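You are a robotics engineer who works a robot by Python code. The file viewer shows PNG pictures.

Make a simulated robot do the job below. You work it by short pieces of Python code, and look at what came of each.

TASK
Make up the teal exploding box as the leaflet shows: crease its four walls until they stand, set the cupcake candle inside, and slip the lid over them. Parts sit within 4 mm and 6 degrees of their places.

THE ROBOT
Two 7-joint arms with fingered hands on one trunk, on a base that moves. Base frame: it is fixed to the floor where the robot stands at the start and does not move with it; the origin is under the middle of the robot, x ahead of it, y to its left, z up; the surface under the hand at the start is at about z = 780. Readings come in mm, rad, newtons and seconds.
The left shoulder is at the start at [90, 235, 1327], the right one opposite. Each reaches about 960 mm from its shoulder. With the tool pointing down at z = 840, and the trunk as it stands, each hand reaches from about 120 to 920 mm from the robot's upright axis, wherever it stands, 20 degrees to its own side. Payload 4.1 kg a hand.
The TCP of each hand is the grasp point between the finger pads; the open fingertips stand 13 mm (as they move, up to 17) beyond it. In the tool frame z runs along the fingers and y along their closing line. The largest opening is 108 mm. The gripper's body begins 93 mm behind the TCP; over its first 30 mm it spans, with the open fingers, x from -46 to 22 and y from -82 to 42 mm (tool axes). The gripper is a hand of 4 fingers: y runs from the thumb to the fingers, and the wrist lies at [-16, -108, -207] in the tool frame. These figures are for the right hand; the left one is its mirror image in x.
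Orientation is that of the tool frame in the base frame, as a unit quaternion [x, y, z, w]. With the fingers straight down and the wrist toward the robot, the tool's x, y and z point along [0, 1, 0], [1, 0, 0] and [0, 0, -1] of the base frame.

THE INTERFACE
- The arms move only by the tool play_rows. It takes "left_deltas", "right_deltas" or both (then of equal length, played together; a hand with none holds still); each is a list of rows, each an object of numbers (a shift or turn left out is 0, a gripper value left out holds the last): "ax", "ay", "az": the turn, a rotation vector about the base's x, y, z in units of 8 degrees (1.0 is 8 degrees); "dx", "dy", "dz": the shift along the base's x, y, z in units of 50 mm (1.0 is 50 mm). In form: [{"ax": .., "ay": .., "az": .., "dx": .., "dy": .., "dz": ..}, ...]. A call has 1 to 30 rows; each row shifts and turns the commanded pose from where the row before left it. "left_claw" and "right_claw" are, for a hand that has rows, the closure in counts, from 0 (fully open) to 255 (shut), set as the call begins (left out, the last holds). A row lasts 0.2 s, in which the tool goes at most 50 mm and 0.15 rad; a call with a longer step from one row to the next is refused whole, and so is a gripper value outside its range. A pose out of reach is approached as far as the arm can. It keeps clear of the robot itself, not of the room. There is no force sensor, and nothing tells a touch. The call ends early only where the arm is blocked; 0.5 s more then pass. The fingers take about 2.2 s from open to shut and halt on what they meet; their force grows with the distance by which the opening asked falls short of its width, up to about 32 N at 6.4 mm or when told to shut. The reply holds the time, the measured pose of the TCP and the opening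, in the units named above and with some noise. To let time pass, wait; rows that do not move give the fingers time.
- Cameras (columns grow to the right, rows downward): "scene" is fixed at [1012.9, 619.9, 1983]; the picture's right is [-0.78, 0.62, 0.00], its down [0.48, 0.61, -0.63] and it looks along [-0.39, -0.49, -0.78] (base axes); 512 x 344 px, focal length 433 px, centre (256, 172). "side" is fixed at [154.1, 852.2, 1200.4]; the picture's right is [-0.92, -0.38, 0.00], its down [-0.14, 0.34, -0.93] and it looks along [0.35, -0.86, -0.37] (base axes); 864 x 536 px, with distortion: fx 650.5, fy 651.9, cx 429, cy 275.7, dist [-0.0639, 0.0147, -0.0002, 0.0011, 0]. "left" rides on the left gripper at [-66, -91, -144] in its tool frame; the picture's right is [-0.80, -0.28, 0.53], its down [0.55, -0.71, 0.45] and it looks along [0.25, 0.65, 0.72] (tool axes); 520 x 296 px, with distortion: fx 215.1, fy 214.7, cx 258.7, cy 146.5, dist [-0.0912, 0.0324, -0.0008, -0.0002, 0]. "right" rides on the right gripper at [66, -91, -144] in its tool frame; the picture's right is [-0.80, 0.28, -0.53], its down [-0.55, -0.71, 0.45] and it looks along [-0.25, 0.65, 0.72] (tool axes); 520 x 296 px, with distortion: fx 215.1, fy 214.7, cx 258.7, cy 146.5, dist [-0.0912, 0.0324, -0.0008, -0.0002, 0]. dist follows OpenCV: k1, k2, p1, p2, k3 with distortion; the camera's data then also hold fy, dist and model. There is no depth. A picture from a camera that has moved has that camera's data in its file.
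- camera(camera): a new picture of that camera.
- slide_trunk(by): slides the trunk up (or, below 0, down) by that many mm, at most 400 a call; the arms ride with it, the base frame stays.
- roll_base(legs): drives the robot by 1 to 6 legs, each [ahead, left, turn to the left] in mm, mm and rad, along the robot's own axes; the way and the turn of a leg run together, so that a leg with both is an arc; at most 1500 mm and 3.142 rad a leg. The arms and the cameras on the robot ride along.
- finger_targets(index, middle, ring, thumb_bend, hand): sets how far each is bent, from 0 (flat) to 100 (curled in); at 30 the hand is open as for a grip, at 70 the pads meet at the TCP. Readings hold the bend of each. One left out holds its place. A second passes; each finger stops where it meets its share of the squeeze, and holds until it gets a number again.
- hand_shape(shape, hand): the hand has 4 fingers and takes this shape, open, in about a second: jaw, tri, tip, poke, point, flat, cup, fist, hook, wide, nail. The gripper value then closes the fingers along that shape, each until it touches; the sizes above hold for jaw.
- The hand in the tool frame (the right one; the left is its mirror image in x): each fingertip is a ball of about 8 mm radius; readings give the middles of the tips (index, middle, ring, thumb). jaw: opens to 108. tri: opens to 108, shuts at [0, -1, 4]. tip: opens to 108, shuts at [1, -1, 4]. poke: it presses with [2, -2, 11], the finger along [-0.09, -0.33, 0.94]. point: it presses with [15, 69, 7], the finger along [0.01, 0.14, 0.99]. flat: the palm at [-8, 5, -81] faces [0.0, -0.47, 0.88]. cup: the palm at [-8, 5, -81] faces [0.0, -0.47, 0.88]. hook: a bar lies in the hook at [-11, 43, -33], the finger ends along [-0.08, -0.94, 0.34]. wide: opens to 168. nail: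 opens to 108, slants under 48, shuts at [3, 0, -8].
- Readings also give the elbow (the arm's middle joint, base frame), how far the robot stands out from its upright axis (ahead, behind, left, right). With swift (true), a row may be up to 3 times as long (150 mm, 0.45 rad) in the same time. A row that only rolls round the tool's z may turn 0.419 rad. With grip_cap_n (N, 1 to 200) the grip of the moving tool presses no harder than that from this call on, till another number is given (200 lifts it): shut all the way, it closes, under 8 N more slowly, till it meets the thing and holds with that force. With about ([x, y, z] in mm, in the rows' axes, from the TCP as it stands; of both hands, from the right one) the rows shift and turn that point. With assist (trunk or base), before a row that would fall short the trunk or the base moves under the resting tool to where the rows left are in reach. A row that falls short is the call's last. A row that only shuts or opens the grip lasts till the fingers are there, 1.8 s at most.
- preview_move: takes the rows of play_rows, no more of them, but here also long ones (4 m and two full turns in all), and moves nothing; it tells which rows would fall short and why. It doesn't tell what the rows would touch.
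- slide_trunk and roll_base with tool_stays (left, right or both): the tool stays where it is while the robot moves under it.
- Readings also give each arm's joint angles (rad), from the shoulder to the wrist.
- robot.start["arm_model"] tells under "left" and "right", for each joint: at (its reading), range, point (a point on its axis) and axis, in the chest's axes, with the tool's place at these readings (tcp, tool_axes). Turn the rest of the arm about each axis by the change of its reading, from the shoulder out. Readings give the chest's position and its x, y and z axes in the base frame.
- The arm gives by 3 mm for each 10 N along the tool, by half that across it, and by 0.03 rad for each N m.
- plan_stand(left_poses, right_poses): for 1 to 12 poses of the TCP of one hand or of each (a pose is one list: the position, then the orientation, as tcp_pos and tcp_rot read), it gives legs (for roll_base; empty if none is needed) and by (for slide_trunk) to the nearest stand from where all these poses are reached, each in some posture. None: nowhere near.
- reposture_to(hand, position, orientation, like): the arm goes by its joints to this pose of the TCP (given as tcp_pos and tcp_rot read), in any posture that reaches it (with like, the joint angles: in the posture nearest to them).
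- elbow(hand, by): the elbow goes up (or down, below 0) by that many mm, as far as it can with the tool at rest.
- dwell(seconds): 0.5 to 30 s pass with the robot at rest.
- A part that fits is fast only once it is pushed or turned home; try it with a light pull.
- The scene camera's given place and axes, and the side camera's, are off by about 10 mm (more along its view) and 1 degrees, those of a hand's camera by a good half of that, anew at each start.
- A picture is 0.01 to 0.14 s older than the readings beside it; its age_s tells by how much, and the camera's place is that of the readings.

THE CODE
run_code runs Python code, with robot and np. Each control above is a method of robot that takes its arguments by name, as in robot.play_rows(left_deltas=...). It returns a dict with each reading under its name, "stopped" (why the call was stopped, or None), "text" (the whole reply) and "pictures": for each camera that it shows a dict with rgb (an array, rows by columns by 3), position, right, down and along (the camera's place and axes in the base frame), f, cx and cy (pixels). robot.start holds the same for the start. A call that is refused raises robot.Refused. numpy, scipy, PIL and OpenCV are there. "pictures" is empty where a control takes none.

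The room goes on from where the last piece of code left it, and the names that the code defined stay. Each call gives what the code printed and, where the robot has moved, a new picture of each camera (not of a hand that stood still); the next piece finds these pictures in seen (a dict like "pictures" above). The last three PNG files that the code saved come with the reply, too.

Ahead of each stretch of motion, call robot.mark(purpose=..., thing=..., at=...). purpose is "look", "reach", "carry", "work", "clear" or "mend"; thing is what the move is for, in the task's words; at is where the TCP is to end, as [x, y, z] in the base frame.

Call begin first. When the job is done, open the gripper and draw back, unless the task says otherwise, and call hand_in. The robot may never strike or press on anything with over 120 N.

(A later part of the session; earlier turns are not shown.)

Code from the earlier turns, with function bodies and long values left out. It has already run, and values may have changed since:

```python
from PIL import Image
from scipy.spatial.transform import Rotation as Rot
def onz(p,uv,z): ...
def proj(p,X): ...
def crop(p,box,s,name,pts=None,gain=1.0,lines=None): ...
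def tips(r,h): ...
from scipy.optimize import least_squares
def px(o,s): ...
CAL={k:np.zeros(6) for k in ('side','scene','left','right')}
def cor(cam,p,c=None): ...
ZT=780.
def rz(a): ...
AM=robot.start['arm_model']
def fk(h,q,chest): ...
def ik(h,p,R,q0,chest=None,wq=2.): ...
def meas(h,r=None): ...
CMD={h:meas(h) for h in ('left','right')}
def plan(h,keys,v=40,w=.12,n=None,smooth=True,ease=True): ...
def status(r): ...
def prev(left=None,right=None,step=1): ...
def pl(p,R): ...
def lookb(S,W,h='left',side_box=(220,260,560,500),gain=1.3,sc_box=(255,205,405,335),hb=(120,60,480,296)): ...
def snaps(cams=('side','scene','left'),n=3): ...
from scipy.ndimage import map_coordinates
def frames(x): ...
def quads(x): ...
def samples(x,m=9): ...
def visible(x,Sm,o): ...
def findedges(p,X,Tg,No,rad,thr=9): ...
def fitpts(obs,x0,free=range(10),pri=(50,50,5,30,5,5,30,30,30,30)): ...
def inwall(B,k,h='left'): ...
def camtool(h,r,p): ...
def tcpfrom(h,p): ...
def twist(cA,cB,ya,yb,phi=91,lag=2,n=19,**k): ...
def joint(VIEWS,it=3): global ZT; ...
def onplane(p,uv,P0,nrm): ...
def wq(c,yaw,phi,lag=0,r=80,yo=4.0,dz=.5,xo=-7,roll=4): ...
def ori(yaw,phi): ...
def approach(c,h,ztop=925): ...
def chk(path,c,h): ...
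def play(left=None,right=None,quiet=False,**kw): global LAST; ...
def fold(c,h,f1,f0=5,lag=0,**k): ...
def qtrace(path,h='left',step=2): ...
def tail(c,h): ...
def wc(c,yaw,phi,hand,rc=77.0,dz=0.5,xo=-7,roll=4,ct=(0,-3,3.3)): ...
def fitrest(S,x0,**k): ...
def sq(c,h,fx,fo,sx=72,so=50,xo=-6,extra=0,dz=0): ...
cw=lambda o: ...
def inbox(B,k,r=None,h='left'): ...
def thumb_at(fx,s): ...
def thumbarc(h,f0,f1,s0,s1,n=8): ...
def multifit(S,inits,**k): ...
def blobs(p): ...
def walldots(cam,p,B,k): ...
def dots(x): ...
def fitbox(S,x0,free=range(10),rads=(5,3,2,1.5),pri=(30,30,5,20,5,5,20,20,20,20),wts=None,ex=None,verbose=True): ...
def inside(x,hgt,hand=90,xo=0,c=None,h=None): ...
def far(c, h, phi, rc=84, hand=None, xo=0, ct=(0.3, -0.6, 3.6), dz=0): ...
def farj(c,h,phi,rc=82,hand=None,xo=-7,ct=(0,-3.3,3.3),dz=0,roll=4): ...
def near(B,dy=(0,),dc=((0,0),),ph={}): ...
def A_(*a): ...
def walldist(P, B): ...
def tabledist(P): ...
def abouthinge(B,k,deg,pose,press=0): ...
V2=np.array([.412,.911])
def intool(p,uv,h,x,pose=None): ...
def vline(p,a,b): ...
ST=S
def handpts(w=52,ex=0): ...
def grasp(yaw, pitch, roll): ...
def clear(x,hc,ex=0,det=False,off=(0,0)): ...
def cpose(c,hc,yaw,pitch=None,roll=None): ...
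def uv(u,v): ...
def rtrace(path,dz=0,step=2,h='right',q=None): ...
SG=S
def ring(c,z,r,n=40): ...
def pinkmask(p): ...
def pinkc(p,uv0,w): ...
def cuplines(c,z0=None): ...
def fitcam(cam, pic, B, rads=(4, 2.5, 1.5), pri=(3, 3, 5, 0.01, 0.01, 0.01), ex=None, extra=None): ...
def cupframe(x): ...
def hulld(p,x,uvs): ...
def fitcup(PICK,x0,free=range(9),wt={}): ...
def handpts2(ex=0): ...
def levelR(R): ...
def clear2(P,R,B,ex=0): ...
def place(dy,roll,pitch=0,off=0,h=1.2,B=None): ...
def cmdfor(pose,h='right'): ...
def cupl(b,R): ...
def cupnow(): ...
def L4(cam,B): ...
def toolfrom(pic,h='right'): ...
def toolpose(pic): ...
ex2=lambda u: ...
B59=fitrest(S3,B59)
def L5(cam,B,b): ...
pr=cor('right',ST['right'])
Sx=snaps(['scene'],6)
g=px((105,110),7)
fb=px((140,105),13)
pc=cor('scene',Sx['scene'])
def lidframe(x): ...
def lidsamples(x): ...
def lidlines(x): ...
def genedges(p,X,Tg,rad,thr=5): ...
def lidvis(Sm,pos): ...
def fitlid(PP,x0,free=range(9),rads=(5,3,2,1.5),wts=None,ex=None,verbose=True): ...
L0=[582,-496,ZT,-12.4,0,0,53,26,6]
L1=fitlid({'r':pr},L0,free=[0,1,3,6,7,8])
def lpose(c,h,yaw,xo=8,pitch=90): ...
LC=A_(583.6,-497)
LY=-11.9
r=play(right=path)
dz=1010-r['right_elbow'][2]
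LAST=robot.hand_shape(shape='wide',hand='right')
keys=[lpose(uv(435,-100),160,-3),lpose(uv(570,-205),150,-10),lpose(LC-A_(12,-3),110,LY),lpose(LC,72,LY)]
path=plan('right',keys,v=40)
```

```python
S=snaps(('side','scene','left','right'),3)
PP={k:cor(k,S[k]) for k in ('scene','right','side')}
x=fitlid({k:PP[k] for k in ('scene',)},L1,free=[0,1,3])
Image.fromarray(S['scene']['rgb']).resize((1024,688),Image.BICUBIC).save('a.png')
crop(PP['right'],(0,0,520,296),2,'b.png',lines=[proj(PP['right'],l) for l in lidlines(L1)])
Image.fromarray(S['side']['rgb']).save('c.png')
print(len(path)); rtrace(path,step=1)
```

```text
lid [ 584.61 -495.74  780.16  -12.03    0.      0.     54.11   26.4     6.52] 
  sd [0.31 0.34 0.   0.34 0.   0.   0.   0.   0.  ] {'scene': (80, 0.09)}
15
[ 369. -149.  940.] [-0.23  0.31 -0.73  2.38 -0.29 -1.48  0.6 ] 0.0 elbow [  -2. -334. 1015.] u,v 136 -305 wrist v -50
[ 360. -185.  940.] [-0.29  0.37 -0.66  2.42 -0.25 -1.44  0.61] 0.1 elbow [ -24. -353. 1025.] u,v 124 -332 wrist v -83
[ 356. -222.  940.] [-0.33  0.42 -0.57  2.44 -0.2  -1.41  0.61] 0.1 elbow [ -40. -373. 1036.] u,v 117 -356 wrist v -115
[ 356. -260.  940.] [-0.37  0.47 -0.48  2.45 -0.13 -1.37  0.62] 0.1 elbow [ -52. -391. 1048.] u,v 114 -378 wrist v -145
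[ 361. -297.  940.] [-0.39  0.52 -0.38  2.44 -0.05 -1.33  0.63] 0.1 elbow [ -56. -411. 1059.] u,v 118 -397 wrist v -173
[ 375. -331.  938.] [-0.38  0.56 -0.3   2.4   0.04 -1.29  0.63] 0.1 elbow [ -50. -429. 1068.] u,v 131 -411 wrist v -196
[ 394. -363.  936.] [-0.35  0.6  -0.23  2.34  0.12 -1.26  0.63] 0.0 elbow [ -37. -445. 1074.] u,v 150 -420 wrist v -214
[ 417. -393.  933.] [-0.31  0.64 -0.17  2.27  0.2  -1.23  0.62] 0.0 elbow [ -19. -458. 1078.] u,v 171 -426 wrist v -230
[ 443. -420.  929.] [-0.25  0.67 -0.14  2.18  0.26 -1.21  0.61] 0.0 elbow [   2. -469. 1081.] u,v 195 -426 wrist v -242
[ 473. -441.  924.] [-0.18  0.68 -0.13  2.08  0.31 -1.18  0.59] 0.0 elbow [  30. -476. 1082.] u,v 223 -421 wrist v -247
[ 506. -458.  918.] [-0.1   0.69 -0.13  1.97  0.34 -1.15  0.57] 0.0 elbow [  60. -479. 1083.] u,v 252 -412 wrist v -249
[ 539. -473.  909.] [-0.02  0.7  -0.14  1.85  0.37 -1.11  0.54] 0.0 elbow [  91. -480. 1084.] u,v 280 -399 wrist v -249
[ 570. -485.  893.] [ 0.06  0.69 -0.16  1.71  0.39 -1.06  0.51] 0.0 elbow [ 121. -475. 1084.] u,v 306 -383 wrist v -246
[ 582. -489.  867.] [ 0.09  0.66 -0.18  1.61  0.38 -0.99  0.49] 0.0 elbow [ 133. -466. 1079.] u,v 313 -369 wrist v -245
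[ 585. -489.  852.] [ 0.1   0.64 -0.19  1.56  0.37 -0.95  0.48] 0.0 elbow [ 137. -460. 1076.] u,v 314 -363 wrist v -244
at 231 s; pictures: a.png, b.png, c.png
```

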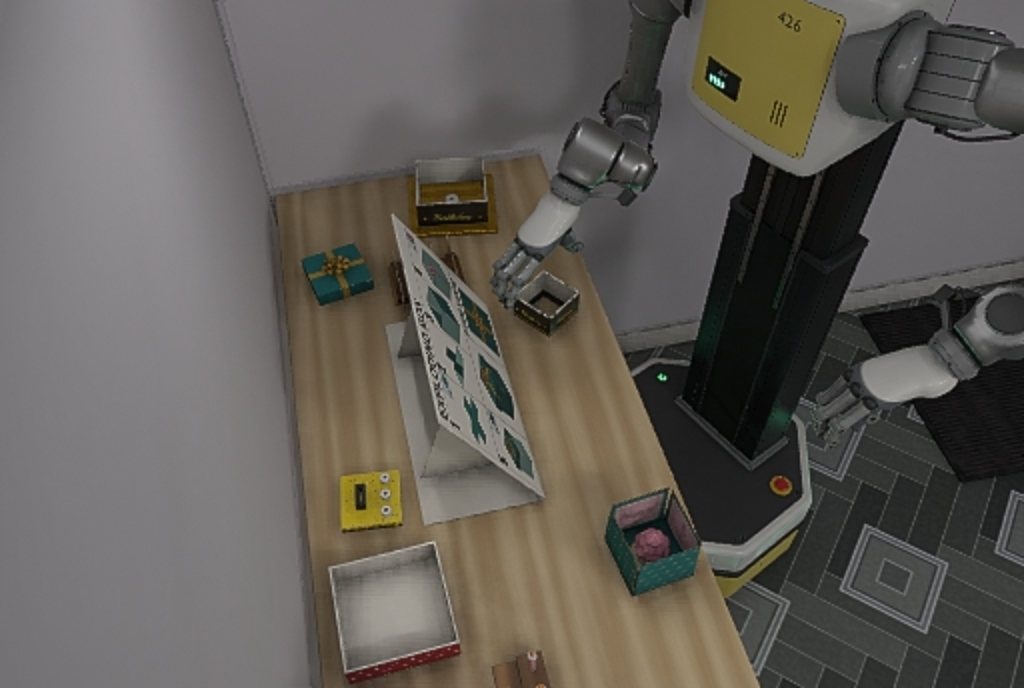

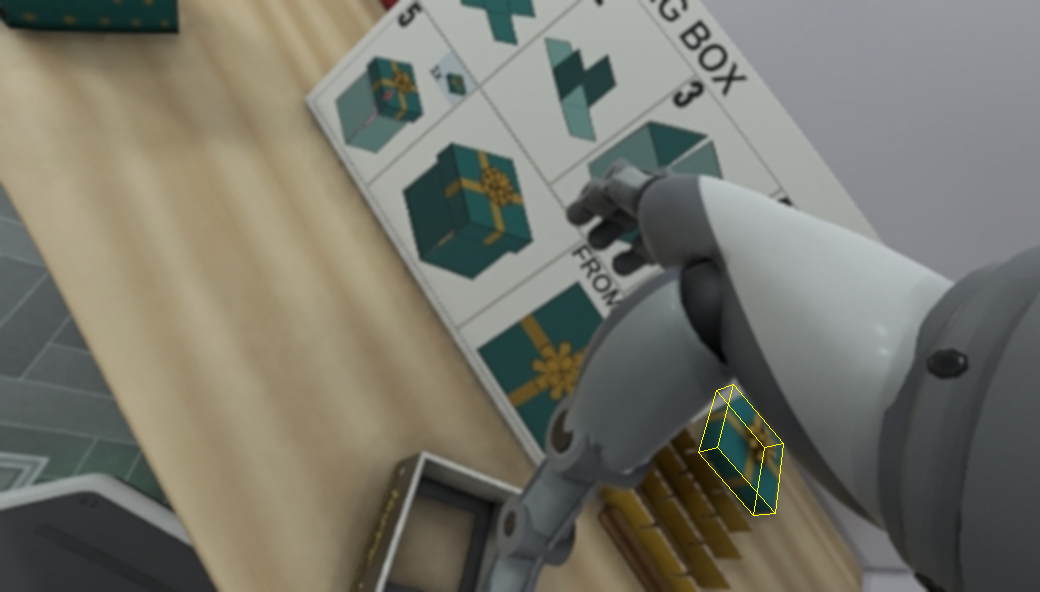

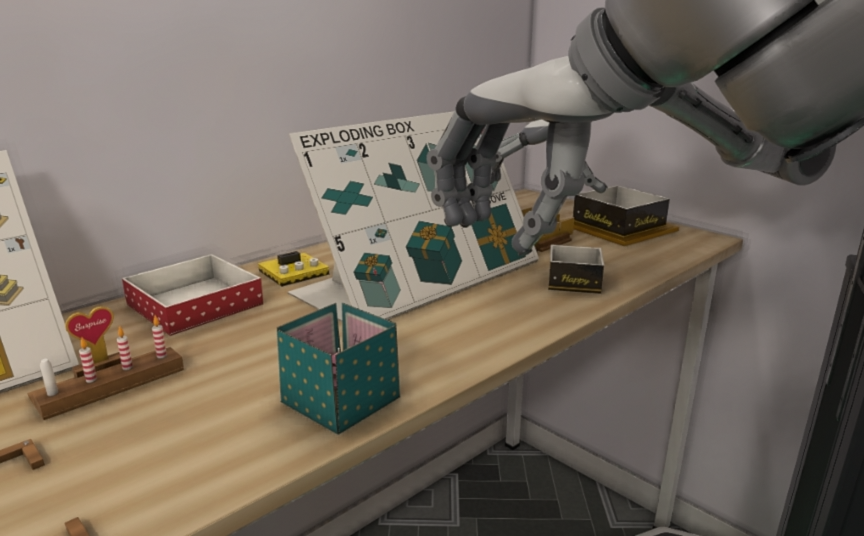

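```python
ch=(np.array(LAST['chest position']),np.array(LAST['chest axes']).T)
def ikel(h,p,R,q0,ch,q3):
    rg=np.array(AM[h]['range'])
    def f(q):
        a,B,_=fk(h,q,ch)
        return np.r_[a-p,200*Rot.from_matrix(B@R.T).as_rotvec(),300*(q[2]-q3),.1*(q-q0)]
    s=least_squares(f,np.clip(q0,rg[:,0]+1e-3,rg[:,1]-1e-3),bounds=(rg[:,0],rg[:,1]))
    return s.x,np.linalg.norm(s.fun[:6])
q0=np.array(LAST['right_joint angles'])
for nm,(p,R) in (('now',CMD['right']),('r5',path[4]),('r8',path[7]),('end',path[-1])):
    print(nm,p.round())
    for q3 in (-1.2,-1.,-.8,-.6,-.4,-.2,0):
        q,e=ikel('right',p,R,q0,ch,q3); pts=fk('right',q,ch)[2]; el=pts[3]
        print('  ',q,round(e,1),el.round(),'v',round(el[:2]@V2))
```

```text
now [ 376. -130.  940.]
   [ 0.19  0.72 -1.2   2.39 -0.19 -1.55  1.25] 0.0 [ 151. -465. 1083.] v -362
   [ 0.01  0.57 -1.    2.38 -0.23 -1.53  1.  ] 0.0 [  89. -422. 1044.] v -347
   [-0.16  0.34 -0.8   2.36 -0.29 -1.5   0.68] 0.0 [  25. -344. 1014.] v -304
   [-0.32  0.02 -0.6   2.34 -0.35 -1.44  0.27] 0.0 [ -29. -222. 1008.] v -214
   [-0.45 -0.4  -0.4   2.32 -0.39 -1.35 -0.21] 0.4 [ -39.  -71. 1049.] v -81
   [-0.36 -0.4  -0.25  2.34 -0.21 -1.46 -0.29] 26.3 [ -12.  -78. 1039.] v -76
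   [-0.27 -0.4  -0.08  2.36 -0.04 -1.57 -0.36] 51.1 [  14.  -84. 1032.] v -71
r5 [ 361. -297.  940.]
   [ 0.11  1.27 -1.2   2.43 -0.2  -1.2   1.64] 0.0 [ 108. -593. 1241.] v -496
   [-0.04  1.18 -1.    2.44 -0.16 -1.21  1.49] 0.0 [  72. -581. 1211.] v -500
   [-0.18  1.05 -0.8   2.44 -0.12 -1.23  1.28] 0.0 [  31. -557. 1171.] v -495
   [-0.3   0.84 -0.6   2.44 -0.08 -1.27  1.02] 0.0 [ -15. -508. 1121.] v -469
   [-0.38  0.55 -0.4   2.44 -0.05 -1.32  0.67] 0.0 [ -54. -421. 1064.] v -405
   [-0.41  0.19 -0.2   2.44 -0.04 -1.39  0.26] 0.0 [ -62. -296. 1022.] v -296
   [-0.36 -0.15 -0.    2.44 -0.06 -1.45 -0.12] 0.0 [ -31. -177. 1013.] v -174
r8 [ 417. -393.  933.]
   [ 0.21  1.46 -1.2   2.24 -0.08 -0.9   1.77] 0.0 [ 121. -612. 1315.] v -508
   [ 0.06  1.4  -1.    2.24 -0.03 -0.92  1.64] 0.0 [  97. -609. 1291.] v -515
   [-0.08  1.31 -0.8   2.25  0.03 -0.96  1.48] 0.0 [  70. -601. 1259.] v -519
   [-0.19  1.17 -0.6   2.26  0.1  -1.01  1.27] 0.0 [  38. -582. 1215.] v -515
   [-0.28  0.96 -0.4   2.26  0.16 -1.1   1.  ] 0.0 [   4. -543. 1156.] v -493
   [-0.31  0.68 -0.2   2.27  0.2  -1.22  0.67] 0.0 [ -18. -470. 1087.] v -436
   [-0.28  0.36 -0.    2.27  0.19 -1.35  0.31] 0.0 [ -12. -370. 1029.] v -342
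end [ 585. -489.  852.]
   [ 0.46  1.18 -1.2   1.55  0.26 -0.56  1.47] 0.0 [ 204. -570. 1242.] v -435
   [ 0.35  1.13 -1.    1.56  0.33 -0.62  1.29] 0.0 [ 185. -564. 1216.] v -438
   [ 0.25  1.05 -0.8   1.57  0.37 -0.69  1.1 ] 0.0 [ 168. -553. 1185.] v -434
   [ 0.17  0.94 -0.6   1.57  0.4  -0.77  0.9 ] 0.0 [ 152. -533. 1150.] v -423
   [ 0.12  0.81 -0.4   1.56  0.4  -0.86  0.7 ] 0.0 [ 141. -503. 1113.] v -400
   [ 0.1   0.65 -0.2   1.56  0.37 -0.95  0.48] 0.0 [ 137. -462. 1077.] v -364
   [ 0.11  0.48 -0.    1.55  0.32 -1.03  0.27] 0.0 [ 144. -411. 1047.] v -316
at 231 s; pictures: none, as the robot has not moved
```

```python
robot.mark(purpose='reach',thing='lid',at=[float(v) for v in lpose(LC,19,LY)[0]])
r=play(right=path[:5],right_claw=57)
el=np.array(r['right_elbow']); print('elbow',el,'v',el[:2]@V2)
rtrace(path[5:],step=1)
```

```text
t=233.2 stopped=None
 left [ 293.   380.3 1047.7] err [-1.8 -0.5 -0.4] rot err [0. 0. 0.] open 35.2 q [-1.129, 1.344, 0.075, 2.417, -0.438, -0.194, 1.346] elbow [-107.3, 585.6, 1385.7]
 right [ 358.4 -296.7  942.1] err [-2.53 -0.06  2.5 ] rot err [ 0.15 -0.17  0.34] open 129.5 q [-0.401, 0.534, -0.387, 2.466, -0.051, -1.332, 0.644] elbow [-60.1, -417.6, 1062.7] 
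 chest [1.4, 0.1, 1380.0]
elbow [ -60.1 -417.6 1062.7] v -405.19480000000004
[ 375. -331.  938.] [-0.38  0.57 -0.31  2.4   0.03 -1.29  0.65] 0.0 elbow [ -49. -433. 1069.] u,v 134 -415 wrist v -196
[ 394. -363.  936.] [-0.35  0.61 -0.24  2.34  0.12 -1.26  0.65] 0.0 elbow [ -36. -449. 1076.] u,v 152 -424 wrist v -214
[ 417. -393.  933.] [-0.31  0.65 -0.18  2.27  0.19 -1.23  0.64] 0.0 elbow [ -19. -463. 1080.] u,v 173 -429 wrist v -230
[ 443. -420.  929.] [-0.25  0.67 -0.15  2.19  0.25 -1.2   0.63] 0.0 elbow [   3. -473. 1083.] u,v 197 -430 wrist v -242
[ 473. -441.  924.] [-0.18  0.69 -0.14  2.09  0.3  -1.18  0.61] 0.0 elbow [  30. -480. 1084.] u,v 225 -425 wrist v -247
[ 506. -458.  918.] [-0.1   0.7  -0.14  1.98  0.34 -1.15  0.59] 0.0 elbow [  60. -483. 1085.] u,v 254 -416 wrist v -249
[ 539. -473.  909.] [-0.02  0.7  -0.15  1.85  0.37 -1.11  0.56] 0.0 elbow [  91. -483. 1086.] u,v 282 -403 wrist v -249
[ 570. -485.  893.] [ 0.06  0.69 -0.17  1.72  0.39 -1.05  0.52] 0.0 elbow [ 121. -478. 1085.] u,v 307 -386 wrist v -246
[ 582. -489.  867.] [ 0.09  0.67 -0.2   1.61  0.38 -0.98  0.5 ] 0.0 elbow [ 133. -469. 1080.] u,v 315 -372 wrist v -245
[ 585. -489.  852.] [ 0.1   0.65 -0.21  1.56  0.37 -0.95  0.49] 0.0 elbow [ 137. -464. 1077.] u,v 316 -366 wrist v -244
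at 233 s; pictures: scene, right, side
```

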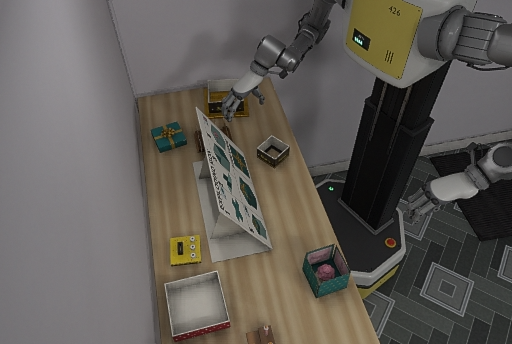

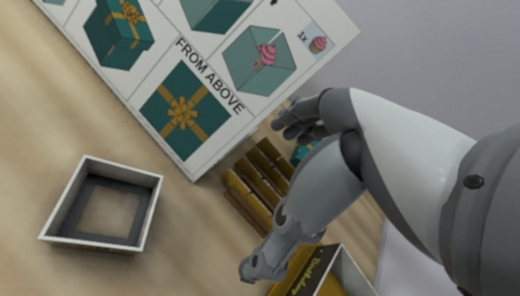

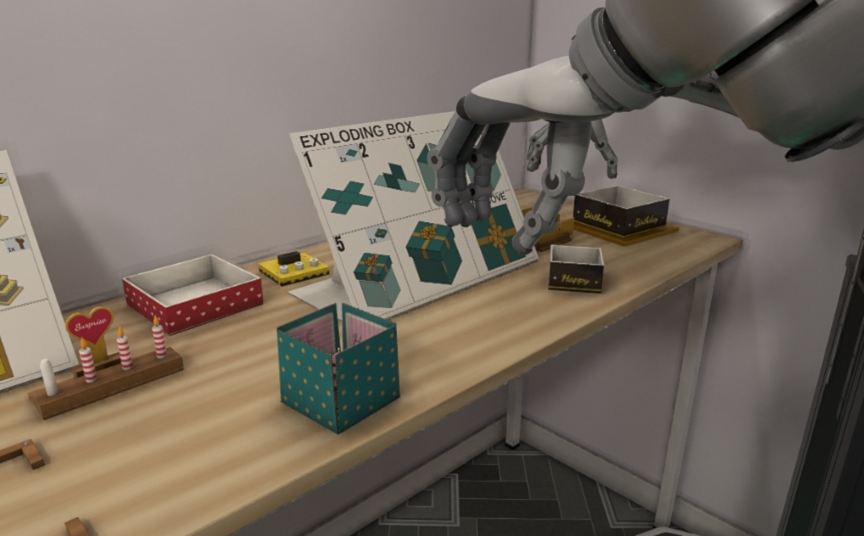

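```python
r=robot.elbow(hand='right',by=-32); LAST=r; status(r)
el=np.array(r['right_elbow']); print('elbow',el,'v',el[:2]@V2)
print(r['text'][:300])
rtrace(path[5:],step=1)
```

```text
t=234.1 stopped=None
 left [ 292.4  382.  1049.3] err [-2.4  1.2  1.2] rot err [-0.06  0.09 -0.01] open 35.2 q [-1.129, 1.344, 0.075, 2.417, -0.438, -0.194, 1.346] elbow [-108.5, 586.1, 1385.9]
 right [ 357.  -295.4  944.2] err [-3.93  1.24  4.6 ] rot err [ 0.32 -0.18  0.34] open 130.1 q [-0.421, 0.318, -0.267, 2.466, -0.035, -1.372, 0.398] elbow [-70.4, -342.9, 1033.4] 
 chest [0.2, 1.9, 1379.6]
elbow [ -70.4 -342.9 1033.4] v -341.38669999999996
clock: 234.1
left_tcp_pos: [292.4, 382.0, 1049.3]
left_tcp_rot: [0.824, 0.553, 0.069, 0.101]
left_opening: 35.2
left_shape: jaw
left_bend: [56.0, 57.0, 57.0, 57.0]
left_fingertips: [[-8.9, 26.7, 3.8], [9.9, 25.6, 4.5], [27.4, 26.0, -0.2], [1.8, -26.4, 2.6]]
left_joint angles: [-1.129, 1.344, 0.075, 
[ 375. -331.  938.] [-0.38  0.36 -0.18  2.4   0.05 -1.35  0.41] 0.0 elbow [ -54. -361. 1036.] u,v 100 -351 wrist v -196
[ 394. -363.  936.] [-0.34  0.4  -0.11  2.34  0.13 -1.34  0.41] 0.0 elbow [ -37. -380. 1038.] u,v 123 -361 wrist v -214
[ 417. -393.  933.] [-0.29  0.44 -0.05  2.27  0.19 -1.32  0.4 ] 0.0 elbow [ -17. -396. 1040.] u,v 148 -368 wrist v -230
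[ 443. -420.  929.] [-0.23  0.47 -0.01  2.18  0.25 -1.3   0.39] 0.0 elbow [   7. -410. 1042.] u,v 175 -370 wrist v -242
[ 473. -441.  924.] [-0.16  0.5   0.01  2.08  0.28 -1.27  0.38] 0.0 elbow [  36. -420. 1044.] u,v 206 -368 wrist v -247
[ 506. -458.  918.] [-0.08  0.51  0.01  1.97  0.31 -1.24  0.37] 0.0 elbow [  67. -427. 1047.] u,v 236 -361 wrist v -249
[ 539. -473.  909.] [-0.    0.53  0.01  1.84  0.33 -1.2   0.35] 0.0 elbow [  98. -430. 1050.] u,v 266 -352 wrist v -249
[ 570. -485.  893.] [ 0.07  0.53 -0.    1.7   0.34 -1.14  0.33] 0.0 elbow [ 128. -429. 1054.] u,v 293 -339 wrist v -246
[ 582. -489.  867.] [ 0.1   0.51 -0.02  1.59  0.33 -1.06  0.31] 0.0 elbow [ 139. -423. 1052.] u,v 301 -328 wrist v -245
[ 585. -489.  852.] [ 0.11  0.5  -0.03  1.55  0.33 -1.02  0.3 ] 0.0 elbow [ 142. -419. 1051.] u,v 302 -323 wrist v -244
at 234 s; pictures: scene, side
```

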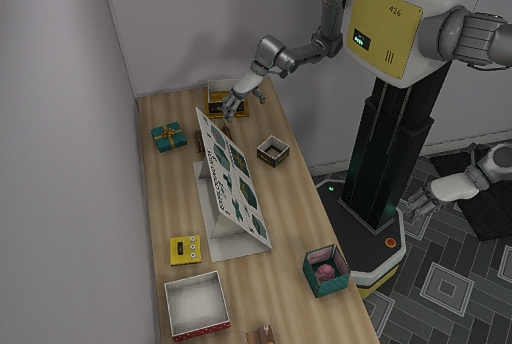

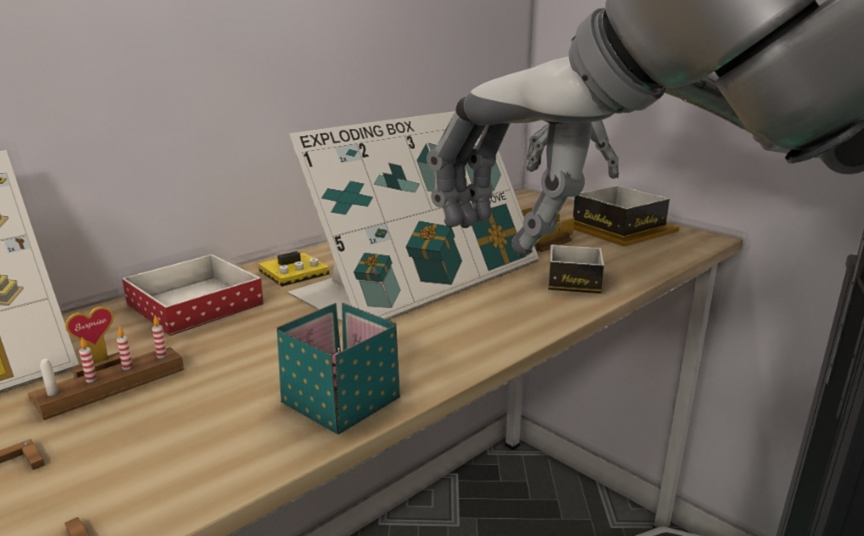

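```python
r=play(right=path[5:])
el=np.array(r['right_elbow']); print('elbow',el,'v',el[:2]@V2)
S=snaps(('side','scene','right'),3)
PP={k:cor(k,S[k]) for k in ('scene','right')}
x=fitlid({'right':PP['right']},L1,free=[0,1,3])
x2=fitlid(PP,L1,free=[0,1,2,3,6,7])
print(tips(r,'right'), r['right_fingertips'])
crop(PP['right'],(0,0,520,296),2,'b.png',lines=[proj(PP['right'],l) for l in lidlines(x)],pts=proj(PP['right'],tips(r,'right')))
crop(PP['scene'],(120,40,280,190),5,'a.png',pts=proj(PP['scene'],tips(r,'right')))
```

```text
t=237.1 stopped=None
 left [ 294.   380.5 1047.9] err [-0.8 -0.3 -0.2] rot err [0. 0. 0.] open 35.2 q [-1.131, 1.342, 0.075, 2.417, -0.438, -0.192, 1.346] elbow [-107.3, 587.8, 1383.5]
 right [ 584.9 -493.4  851.4] err [-0.35 -4.23 -0.76] rot err [ 0.06 -0.25  0.13] open 130.1 q [0.096, 0.504, -0.019, 1.567, 0.333, -1.021, 0.293] elbow [139.4, -421.9, 1047.8] 
 chest [0.9, 0.5, 1378.9]
elbow [ 139.4 -421.9 1047.8] v -326.9181
lid [ 583.13 -498.47  780.16  -11.78    0.      0.     54.11   26.4     6.52] 
  sd [0.12 0.13 0.   0.14 0.   0.   0.   0.   0.  ] {'right': (65, 0.34)}
lid [ 584.36 -499.86  776.44  -11.83    0.      0.     55.33   27.54    6.52] 
  sd [0.2  0.26 0.67 0.12 0.   0.   0.16 0.73 0.  ] {'scene': (78, 0.17), 'right': (58, 0.17)}
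[[ 658.79 -500.52  854.72]
 [ 654.37 -517.79  854.68]
 [ 651.92 -535.36  858.65]
 [ 512.82 -487.28  855.69]] [[8.1, 73.8, -3.0], [-9.7, 73.0, -3.0], [-27.4, 74.2, -7.0], [-8.7, -71.8, -4.6]]
at 237 s; pictures: scene, right, side, b.png, a.png
```

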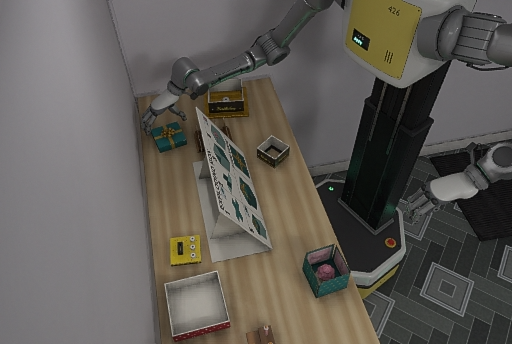

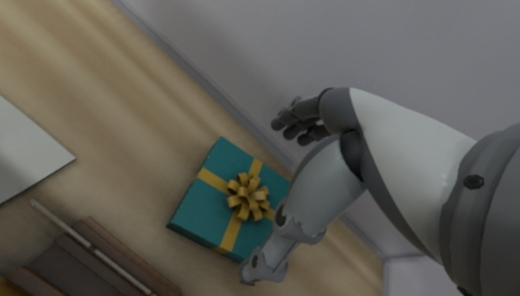

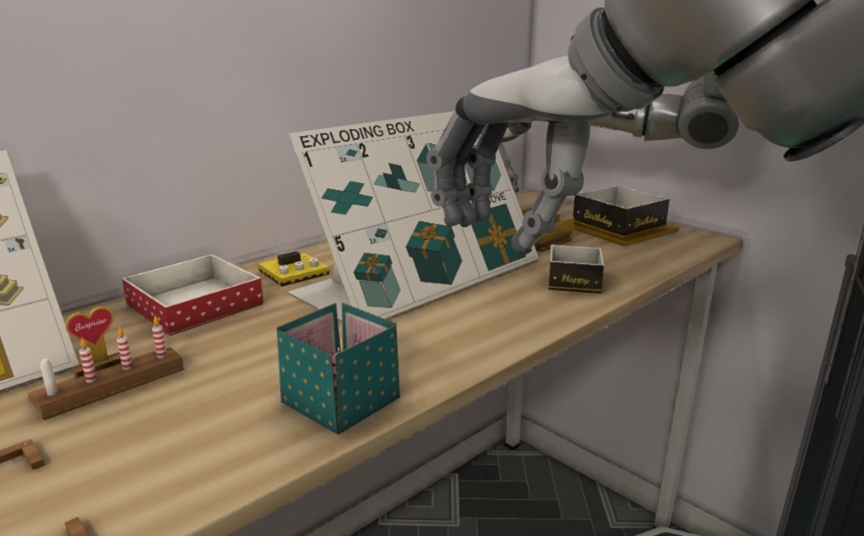

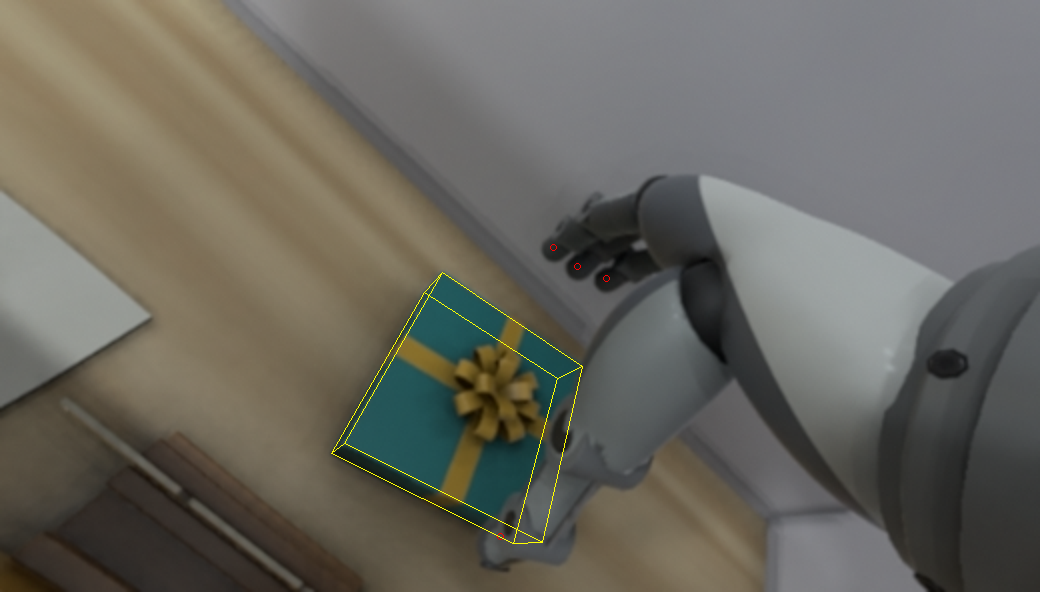

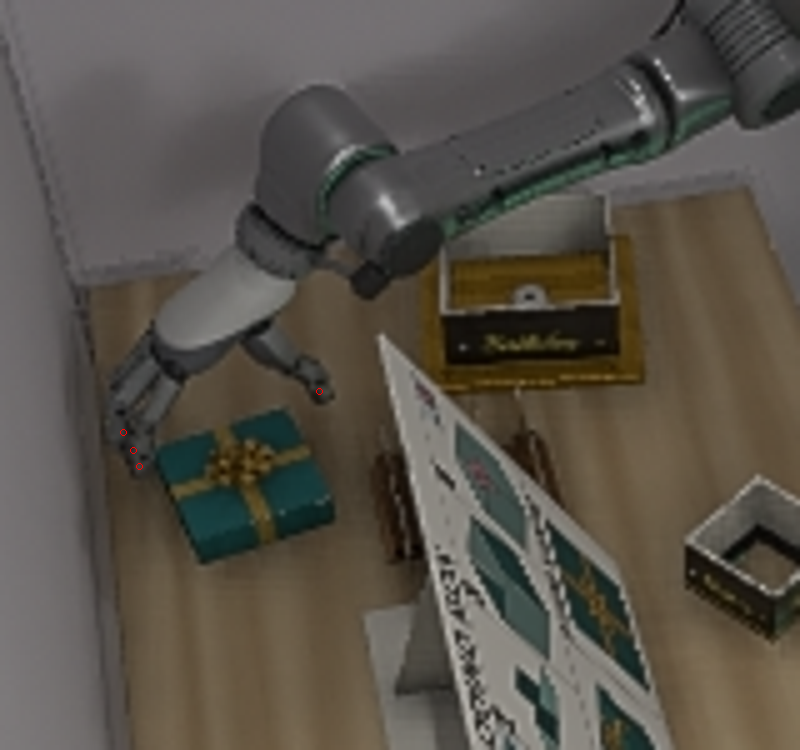

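```python
try:
    Pt,Rt=toolpose(S['right'])
except TypeError:
    Pt,Rt=toolpose(S['right'],'right')
print(Pt,Rt, CMD['right'][0], meas('right')[0])
LC=x[:2].copy(); LY=x[3]
tgt=lpose(LC,19,LY)
print(tgt[0], tgt[0]-Pt)
```

```text
[ 583.89 -493.52  852.59] [[ 0.2   0.98  0.01]
 [ 0.98 -0.2   0.  ]
 [ 0.    0.01 -1.  ]] [ 585.25 -489.17  852.16] [ 584.9 -493.4  851.4]
[ 584.76 -490.63  799.16] [  0.87   2.88 -53.42]
at 237 s; pictures: none, as the robot has not moved
```

```python
Pm=(Pt+meas('right')[0])/2
end=(CMD['right'][0]+(tgt[0]-Pm), ori(LY,90))
p=plan('right',[end],v=14)
print(len(p),end[0])
play(right=p)
print(tips(LAST,'right'))
S=snaps(('right',),3); Pt,Rt=toolpose(S['right']); print(Pt)
pr=cor('right',S['right']); x=fitlid({'right':pr},x,free=[0,1,3])
crop(pr,(120,40,400,296),3,'b.png',lines=[proj(pr,l) for l in lidlines(x)],pts=proj(pr,tips(LAST,'right')))
```

```text
6 [ 585.62 -486.35  799.33]
t=238.7 stopped=None
 left [ 294.   380.5 1047.9] err [-0.8 -0.3 -0.2] rot err [0. 0. 0.] open 35.2 q [-1.131, 1.342, 0.075, 2.417, -0.44, -0.192, 1.346] elbow [-107.3, 587.8, 1383.5]
 right [ 584.7 -486.7  802.7] err [-0.92 -0.35  3.37] rot err [ 0.06 -0.25  0.01] open 130.1 q [0.105, 0.457, -0.044, 1.431, 0.3, -0.894, 0.274] elbow [145.7, -404.5, 1042.4] 
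 chest [0.9, 0.6, 1378.9]
[[ 658.59 -493.82  806.02]
 [ 654.17 -511.09  805.98]
 [ 651.72 -528.66  809.95]
 [ 512.62 -480.58  806.99]]
[ 584.34 -488.68  800.8 ]
lid [ 582.84 -499.37  780.16  -11.67    0.      0.     54.11   26.4     6.52] 
  sd [0.09 0.08 0.   0.09 0.   0.   0.   0.   0.  ] {'right': (74, 0.22)}
at 239 s; pictures: scene, right, side, b.png
```

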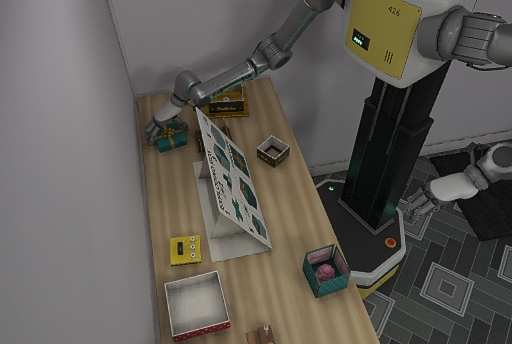

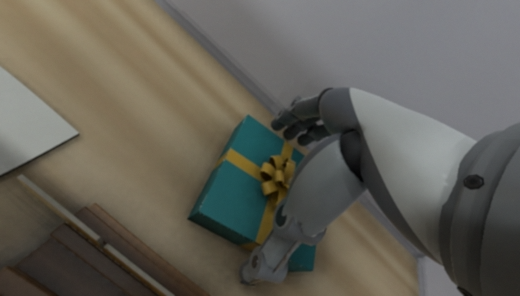

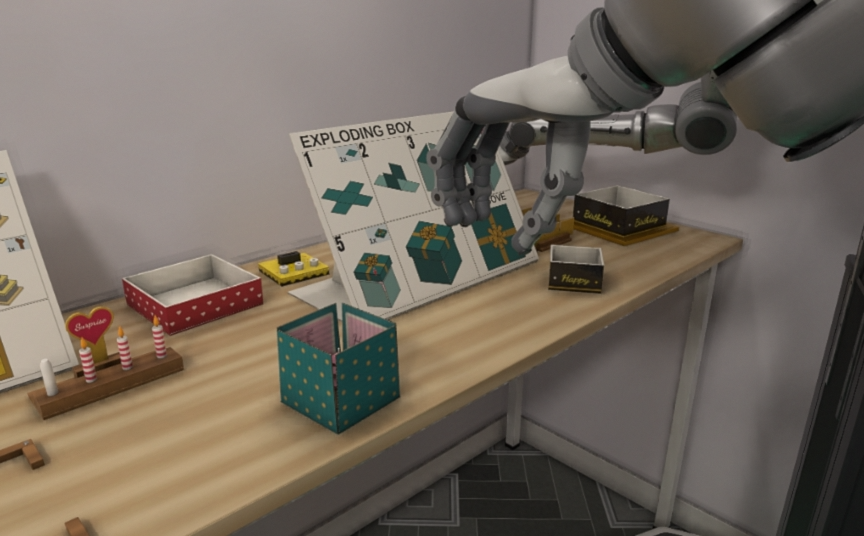

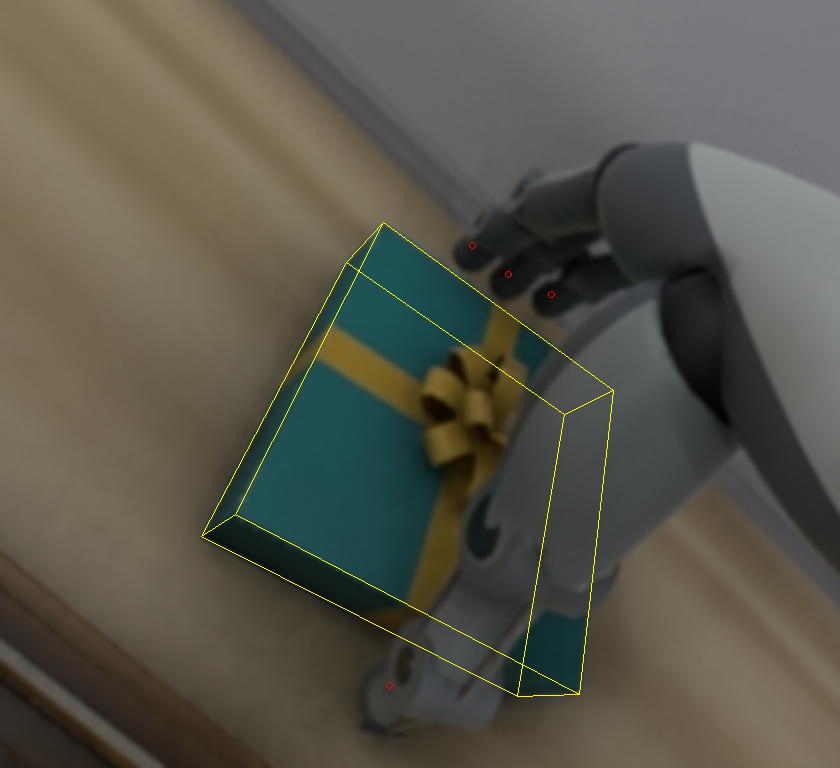

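```python
P0,R0=CMD['right']
end=(P0+np.array([0,0,-3.])-2*R0[:,0],R0)
p=plan('right',[end],n=2)+[end]*5
r=play(right=p,right_claw=255,grip_cap_n=10)
print(r['right_fingertips'], r['right_bend']); print(tips(r,'right'))
S=snaps(('right',),3); Pt,Rt=toolpose(S['right']); print(Pt)
pr=cor('right',S['right']); x=fitlid({'right':pr},x,free=[0,1,3]); xf=fitlid({'right':pr},x,free=[0,1,2,3,4,5])
crop(pr,(120,40,400,296),3,'b.png',lines=[proj(pr,l) for l in lidlines(x)],pts=proj(pr,tips(LAST,'right')))
```

```text
t=240.7 stopped=None
 left [ 293.9  380.7 1047.9] err [-0.9 -0.1 -0.2] rot err [0. 0. 0.] open 35.2 q [-1.129, 1.342, 0.075, 2.417, -0.438, -0.194, 1.346] elbow [-107.3, 587.4, 1384.8]
 right [ 582.3 -488.4  797.9] err [-2.91 -0.09  1.57] rot err [ 0.06 -0.25  0.01] open 99.0 q [0.105, 0.459, -0.044, 1.422, 0.304, -0.887, 0.271] elbow [145.7, -404.5, 1042.4] 
 chest [0.6, 0.8, 1378.9]
[[7.8, 59.6, 4.6], [-9.7, 58.4, 4.8], [-27.5, 57.8, 0.2], [-8.0, -63.0, 1.0]] [31.0, 33.0, 33.0, 34.0]
[[ 642.26 -492.91  793.56]
 [ 637.51 -509.8   793.32]
 [ 633.28 -527.11  797.88]
 [ 519.   -483.38  796.63]]
[ 583.82 -489.63  798.65]
lid [ 580.19 -498.5   780.16  -11.02    0.      0.     54.11   26.4     6.52] 
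  sd [0.09 0.08 0.   0.09 0.   0.   0.   0.   0.  ] {'right': (71, 0.22)}
lid [ 580.02 -498.27  780.32  -10.97    0.46   -0.02   54.11   26.4     6.52] 
  sd [0.16 0.15 0.22 0.09 0.22 0.18 0.   0.   0.  ] {'right': (72, 0.17)}
at 241 s; pictures: scene, right, side, b.png
```

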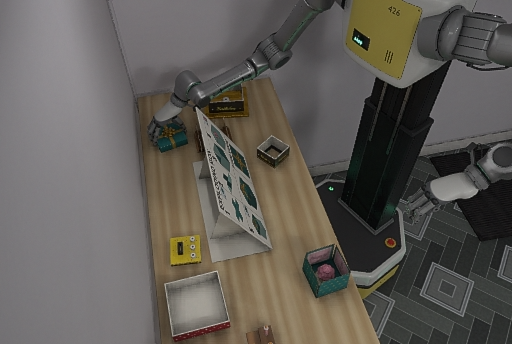

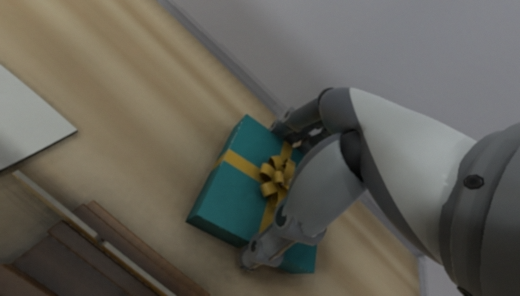

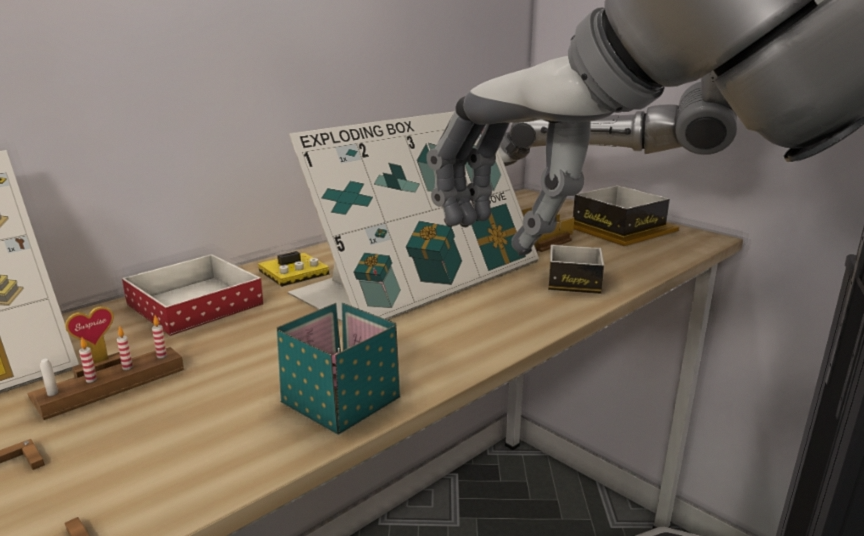

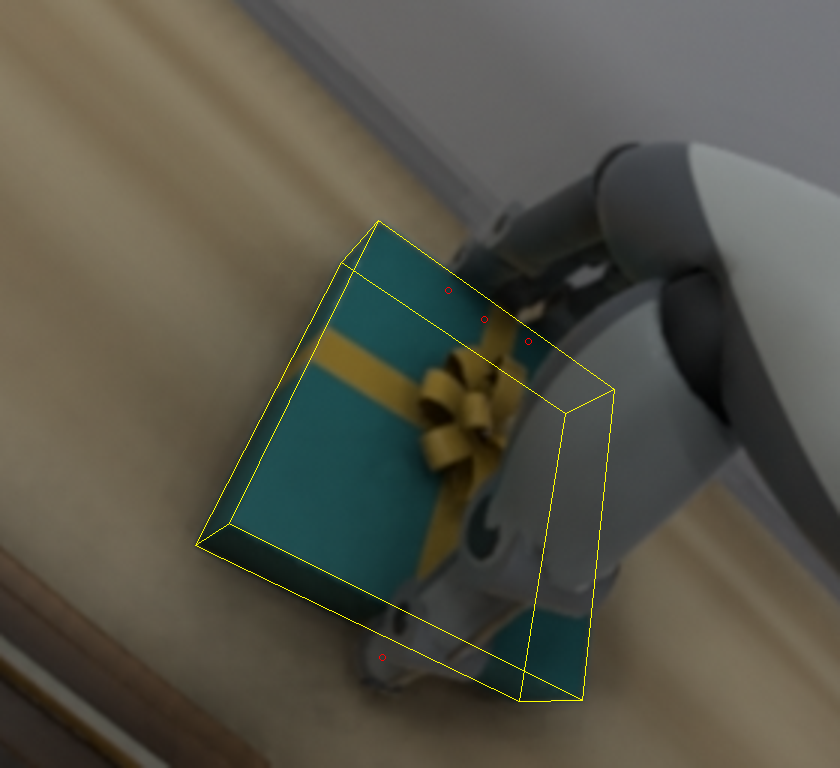

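```python
def inhand(x,P,R):
    b,Rl=lidframe(x); return R.T@(b-P),R.T@Rl
HB,HR=inhand(xf,Pt,Rt); print(HB,np.degrees(Rot.from_matrix(ori(0,90)@HR).as_rotvec()))
def handfor(c,zb,yaw,HB,HR):
    Rl=rz(yaw); R=Rl@HR.T; return np.r_[c,zb]-R@HB,R
BC=B59[:2]; BY=B59[3]+180
above=handfor(BC,ZT+95+14,BY,HB,HR); print(above)
hd=np.degrees(np.arctan2(above[1][1,1],above[1][0,1])); print(hd)
P0,R0=CMD['right']
keys=[(P0+[-3,1,45],R0),(np.r_[LC+[-22,10],ZT+112],ori(-11,90)),(np.r_[uv(560,-220),ZT+150],ori(-9,90)),(np.r_[uv(418,-108),ZT+162],ori(0,90)),
      (np.r_[uv(385,130),ZT+168],ori(32,90)),(np.r_[uv(352,370),ZT+168],ori(hd-6,90)),(above[0]+[-2,-8,26],above[1]),above]
path=plan('right',keys,v=38,w=.1); print(len(path))
# clearance to the leaflet
lf=np.array([[*uv(469+.556*(z-780),v),z] for z in np.linspace(780,1045,54) for v in np.linspace(-72,345,84)])
def body(P,R):
    a=54;pts=[P+R@(HB+HR@np.array([i*a,j*a,k])) for i in np.linspace(-1,1,5) for j in np.linspace(-1,1,5) for k in (0,26)]
    pts+= [P+R@np.array(t) for t in ([8,68,4],[-28,68,0],[8,80,-30],[-28,80,-30],[25,70,-60],[-8,-72,0],[25,0,-100],[91,-91,-144],[66,-66,-144],[66,-91,-119],[30,-108,-207],[-16,-60,-207])]
    return np.array(pts)
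from scipy.spatial import cKDTree
T=cKDTree(lf)
print([int(T.query(body(*k))[0].min()) for k in path])
print([int(k[0][2]-ZT-18) for k in path])
rtrace(path,step=2)
print(prev(right=path))
```

```text
[-9.3  -2.02 18.29] [0.24 0.25 0.79]
(array([496.59, 294.51, 907.42]), array([[-0.95,  0.31,  0.01],
       [ 0.31,  0.95,  0.  ],
       [-0.  ,  0.  , -1.  ]]))
71.66393519117474
30
[79, 69, 72, 89, 113, 119, 106, 87, 68, 54, 59, 63, 66, 63, 65, 67, 68, 70, 74, 79, 85, 91, 98, 105, 115, 119, 124, 136, 142, 138]
[18, 54, 88, 107, 117, 124, 129, 133, 137, 139, 141, 143, 144, 146, 147, 148, 149, 149, 149, 150, 150, 150, 150, 150, 150, 149, 147, 141, 123, 109]
[ 580. -487.  853.] [ 0.1   0.5  -0.02  1.57  0.33 -1.03  0.3 ] 0.0 elbow [ 137. -419. 1048.] u,v 297 -326 wrist v -245
[ 535. -484.  906.] [-0.01  0.55  0.02  1.83  0.37 -1.18  0.32] 0.1 elbow [  93. -438. 1053.] u,v 266 -361 wrist v -262
[ 468. -459.  922.] [-0.18  0.53  0.04  2.07  0.34 -1.24  0.35] 0.0 elbow [  28. -432. 1051.] u,v 204 -382 wrist v -269
[ 407. -419.  932.] [-0.32  0.48  0.01  2.26  0.27 -1.28  0.37] 0.1 elbow [ -30. -413. 1051.] u,v 143 -388 wrist v -260
[ 364. -360.  938.] [-0.42  0.41 -0.11  2.41  0.14 -1.31  0.38] 0.1 elbow [ -70. -381. 1048.] u,v 93 -376 wrist v -228
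[ 338. -291.  941.] [-0.47  0.33 -0.29  2.49 -0.03 -1.34  0.37] 0.1 elbow [ -89. -346. 1043.] u,v 62 -352 wrist v -183
[ 343. -218.  944.] [-0.41  0.27 -0.47  2.49 -0.14 -1.39  0.32] 0.1 elbow [ -68. -320. 1028.] u,v 70 -320 wrist v -126
[ 365. -148.  947.] [-0.28  0.21 -0.61  2.43 -0.16 -1.46  0.27] 0.1 elbow [ -21. -299. 1010.] u,v 104 -281 wrist v -66
[391. -79. 948.] [-0.14  0.16 -0.7   2.33 -0.11 -1.5   0.21] 0.0 elbow [  35. -278.  999.] u,v 146 -239 wrist v -4
[413. -11. 948.] [-0.    0.1  -0.77  2.22 -0.02 -1.51  0.15] 0.0 elbow [  89. -255.  996.] u,v 186 -196 wrist v 58
[435.  58. 948.] [ 0.14  0.04 -0.82  2.07  0.09 -1.49  0.08] 0.1 elbow [ 143. -227. 1003.] u,v 224 -148 wrist v 124
[456. 129. 948.] [ 0.29 -0.04 -0.85  1.89  0.21 -1.44  0.01] 0.1 elbow [ 195. -193. 1019.] u,v 258 -96 wrist v 196
[475. 200. 948.] [ 0.45 -0.13 -0.87  1.67  0.32 -1.36 -0.05] 0.1 elbow [ 241. -153. 1045.] u,v 282 -40 wrist v 270
[491. 272. 940.] [ 0.6  -0.23 -0.9   1.4   0.4  -1.22 -0.07] 0.1 elbow [ 274. -106. 1079.] u,v 293 16 wrist v 343
[497. 295. 907.] [ 0.64 -0.26 -0.94  1.23  0.43 -1.09 -0.07] 0.1 elbow [ 281.  -91. 1091.] u,v 293 32 wrist v 366
every row is in reach
right fingertips at the last pose, as now bent (base frame): [[506.0, 353.0, 906.0], [522.0, 346.0, 906.0], [539.0, 340.0, 910.0], [482.0, 232.0, 908.0]]
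{'stopped': None, 'text': 'every row is in reach\nright fingertips at the last pose, as now bent (base frame): [[506.0, 353.0, 906.0], [522.0, 346.0, 906.0], [539.0, 340.0, 910.0], [482.0, 232.0, 908.0]]', 'every row is in reach': '', 'right fingertips at the last pose, as now bent (base frame)': [[506.0, 353.0, 906.0], [522.0, 346.0, 906.0], [539.0, 340.0, 910.0], [482.0, 232.0, 908.0]], 'pictures': {}}
at 241 s; pictures: scene, side
```

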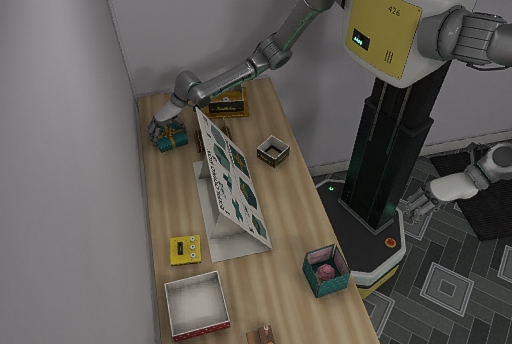

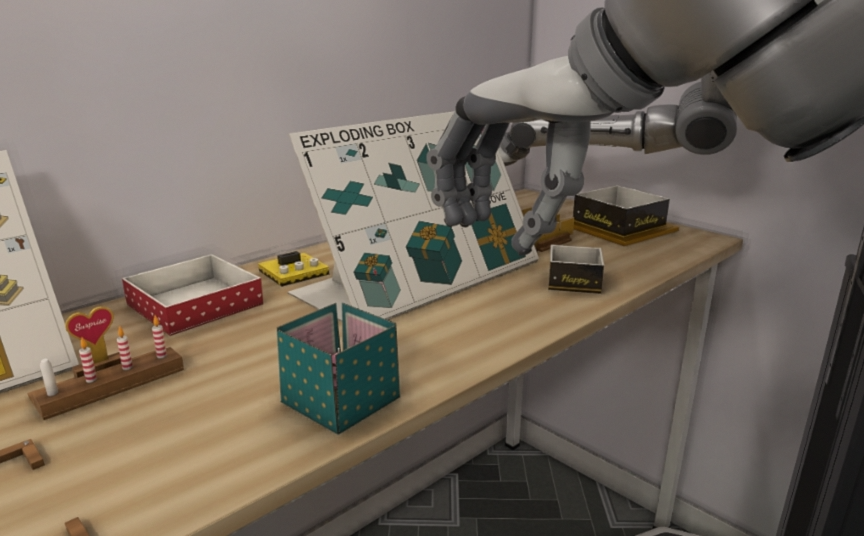

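```python
S0=snaps(('side','scene','left'),4)
cS=fitcam('side',S0['side'],B59); cL0=fitcam('left',S0['left'],B59); print(CAL['side'],CAL['left'])
keys[3]=(np.r_[uv(432,-112),ZT+162],ori(0,90)); keys[2]=(np.r_[uv(562,-215),ZT+150],ori(-9,90)); keys[4]=(np.r_[uv(390,130),ZT+168],ori(32,90))
path=plan('right',keys,v=38,w=.1,n=30)
print([int(T.query(body(*k))[0].min()) for k in path])
q=np.array(LAST['right_joint angles']); mx=0
ch=(np.array(LAST['chest position']),np.array(LAST['chest axes']).T)
for p_,R_ in path:
    q,e=ik('right',p_,R_,q,ch,wq=6.); mx=max(mx,q[3])
print(mx)
assert np.abs(cS-CAL['side'])[:3].max()<4
robot.mark(purpose='carry',thing='lid',at=[float(v) for v in handfor(BC,ZT+70,BY,HB,HR)[0]])
r=play(right=path)
print(r['right_fingertips'],r['right_opening'])
```

```text
side [-4.14  5.86 -5.67] [-0.11  0.04 -0.01] n 111 44 med 0.41
left [-3.98 -6.53 11.5 ] [ 0.19 -0.43 -0.38] n 27 11 med 0.64
[-4.45  3.33 -6.45  0.    0.    0.  ] [-3.93 -4.84  5.78  0.   -0.    0.  ]
[79, 69, 71, 88, 110, 117, 103, 83, 62, 48, 53, 55, 56, 52, 56, 59, 62, 65, 70, 76, 82, 89, 97, 105, 115, 119, 124, 137, 141, 138]
2.4814049957132194
t=247.2 stopped=None
 left [ 294.   380.9 1047.8] err [-0.8  0.1 -0.3] rot err [0. 0. 0.] open 35.2 q [-1.129, 1.342, 0.07, 2.423, -0.443, -0.201, 1.344] elbow [-110.0, 584.3, 1384.3]
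 right [494.7 292.9 908.6] err [-1.89 -1.61  1.18] rot err [-0.2   0.08  0.04] open 100.9 q [0.925, -0.059, -1.347, 1.321, 0.653, -0.885, 0.351] elbow [367.6, -139.3, 1143.0] 
 chest [2.8, 2.1, 1379.7]
[[8.8, 60.3, 4.3], [-10.5, 58.3, 4.4], [-27.1, 58.7, 1.2], [-7.4, -62.1, 1.6]] 100.9
at 247 s; pictures: scene, right, side
```

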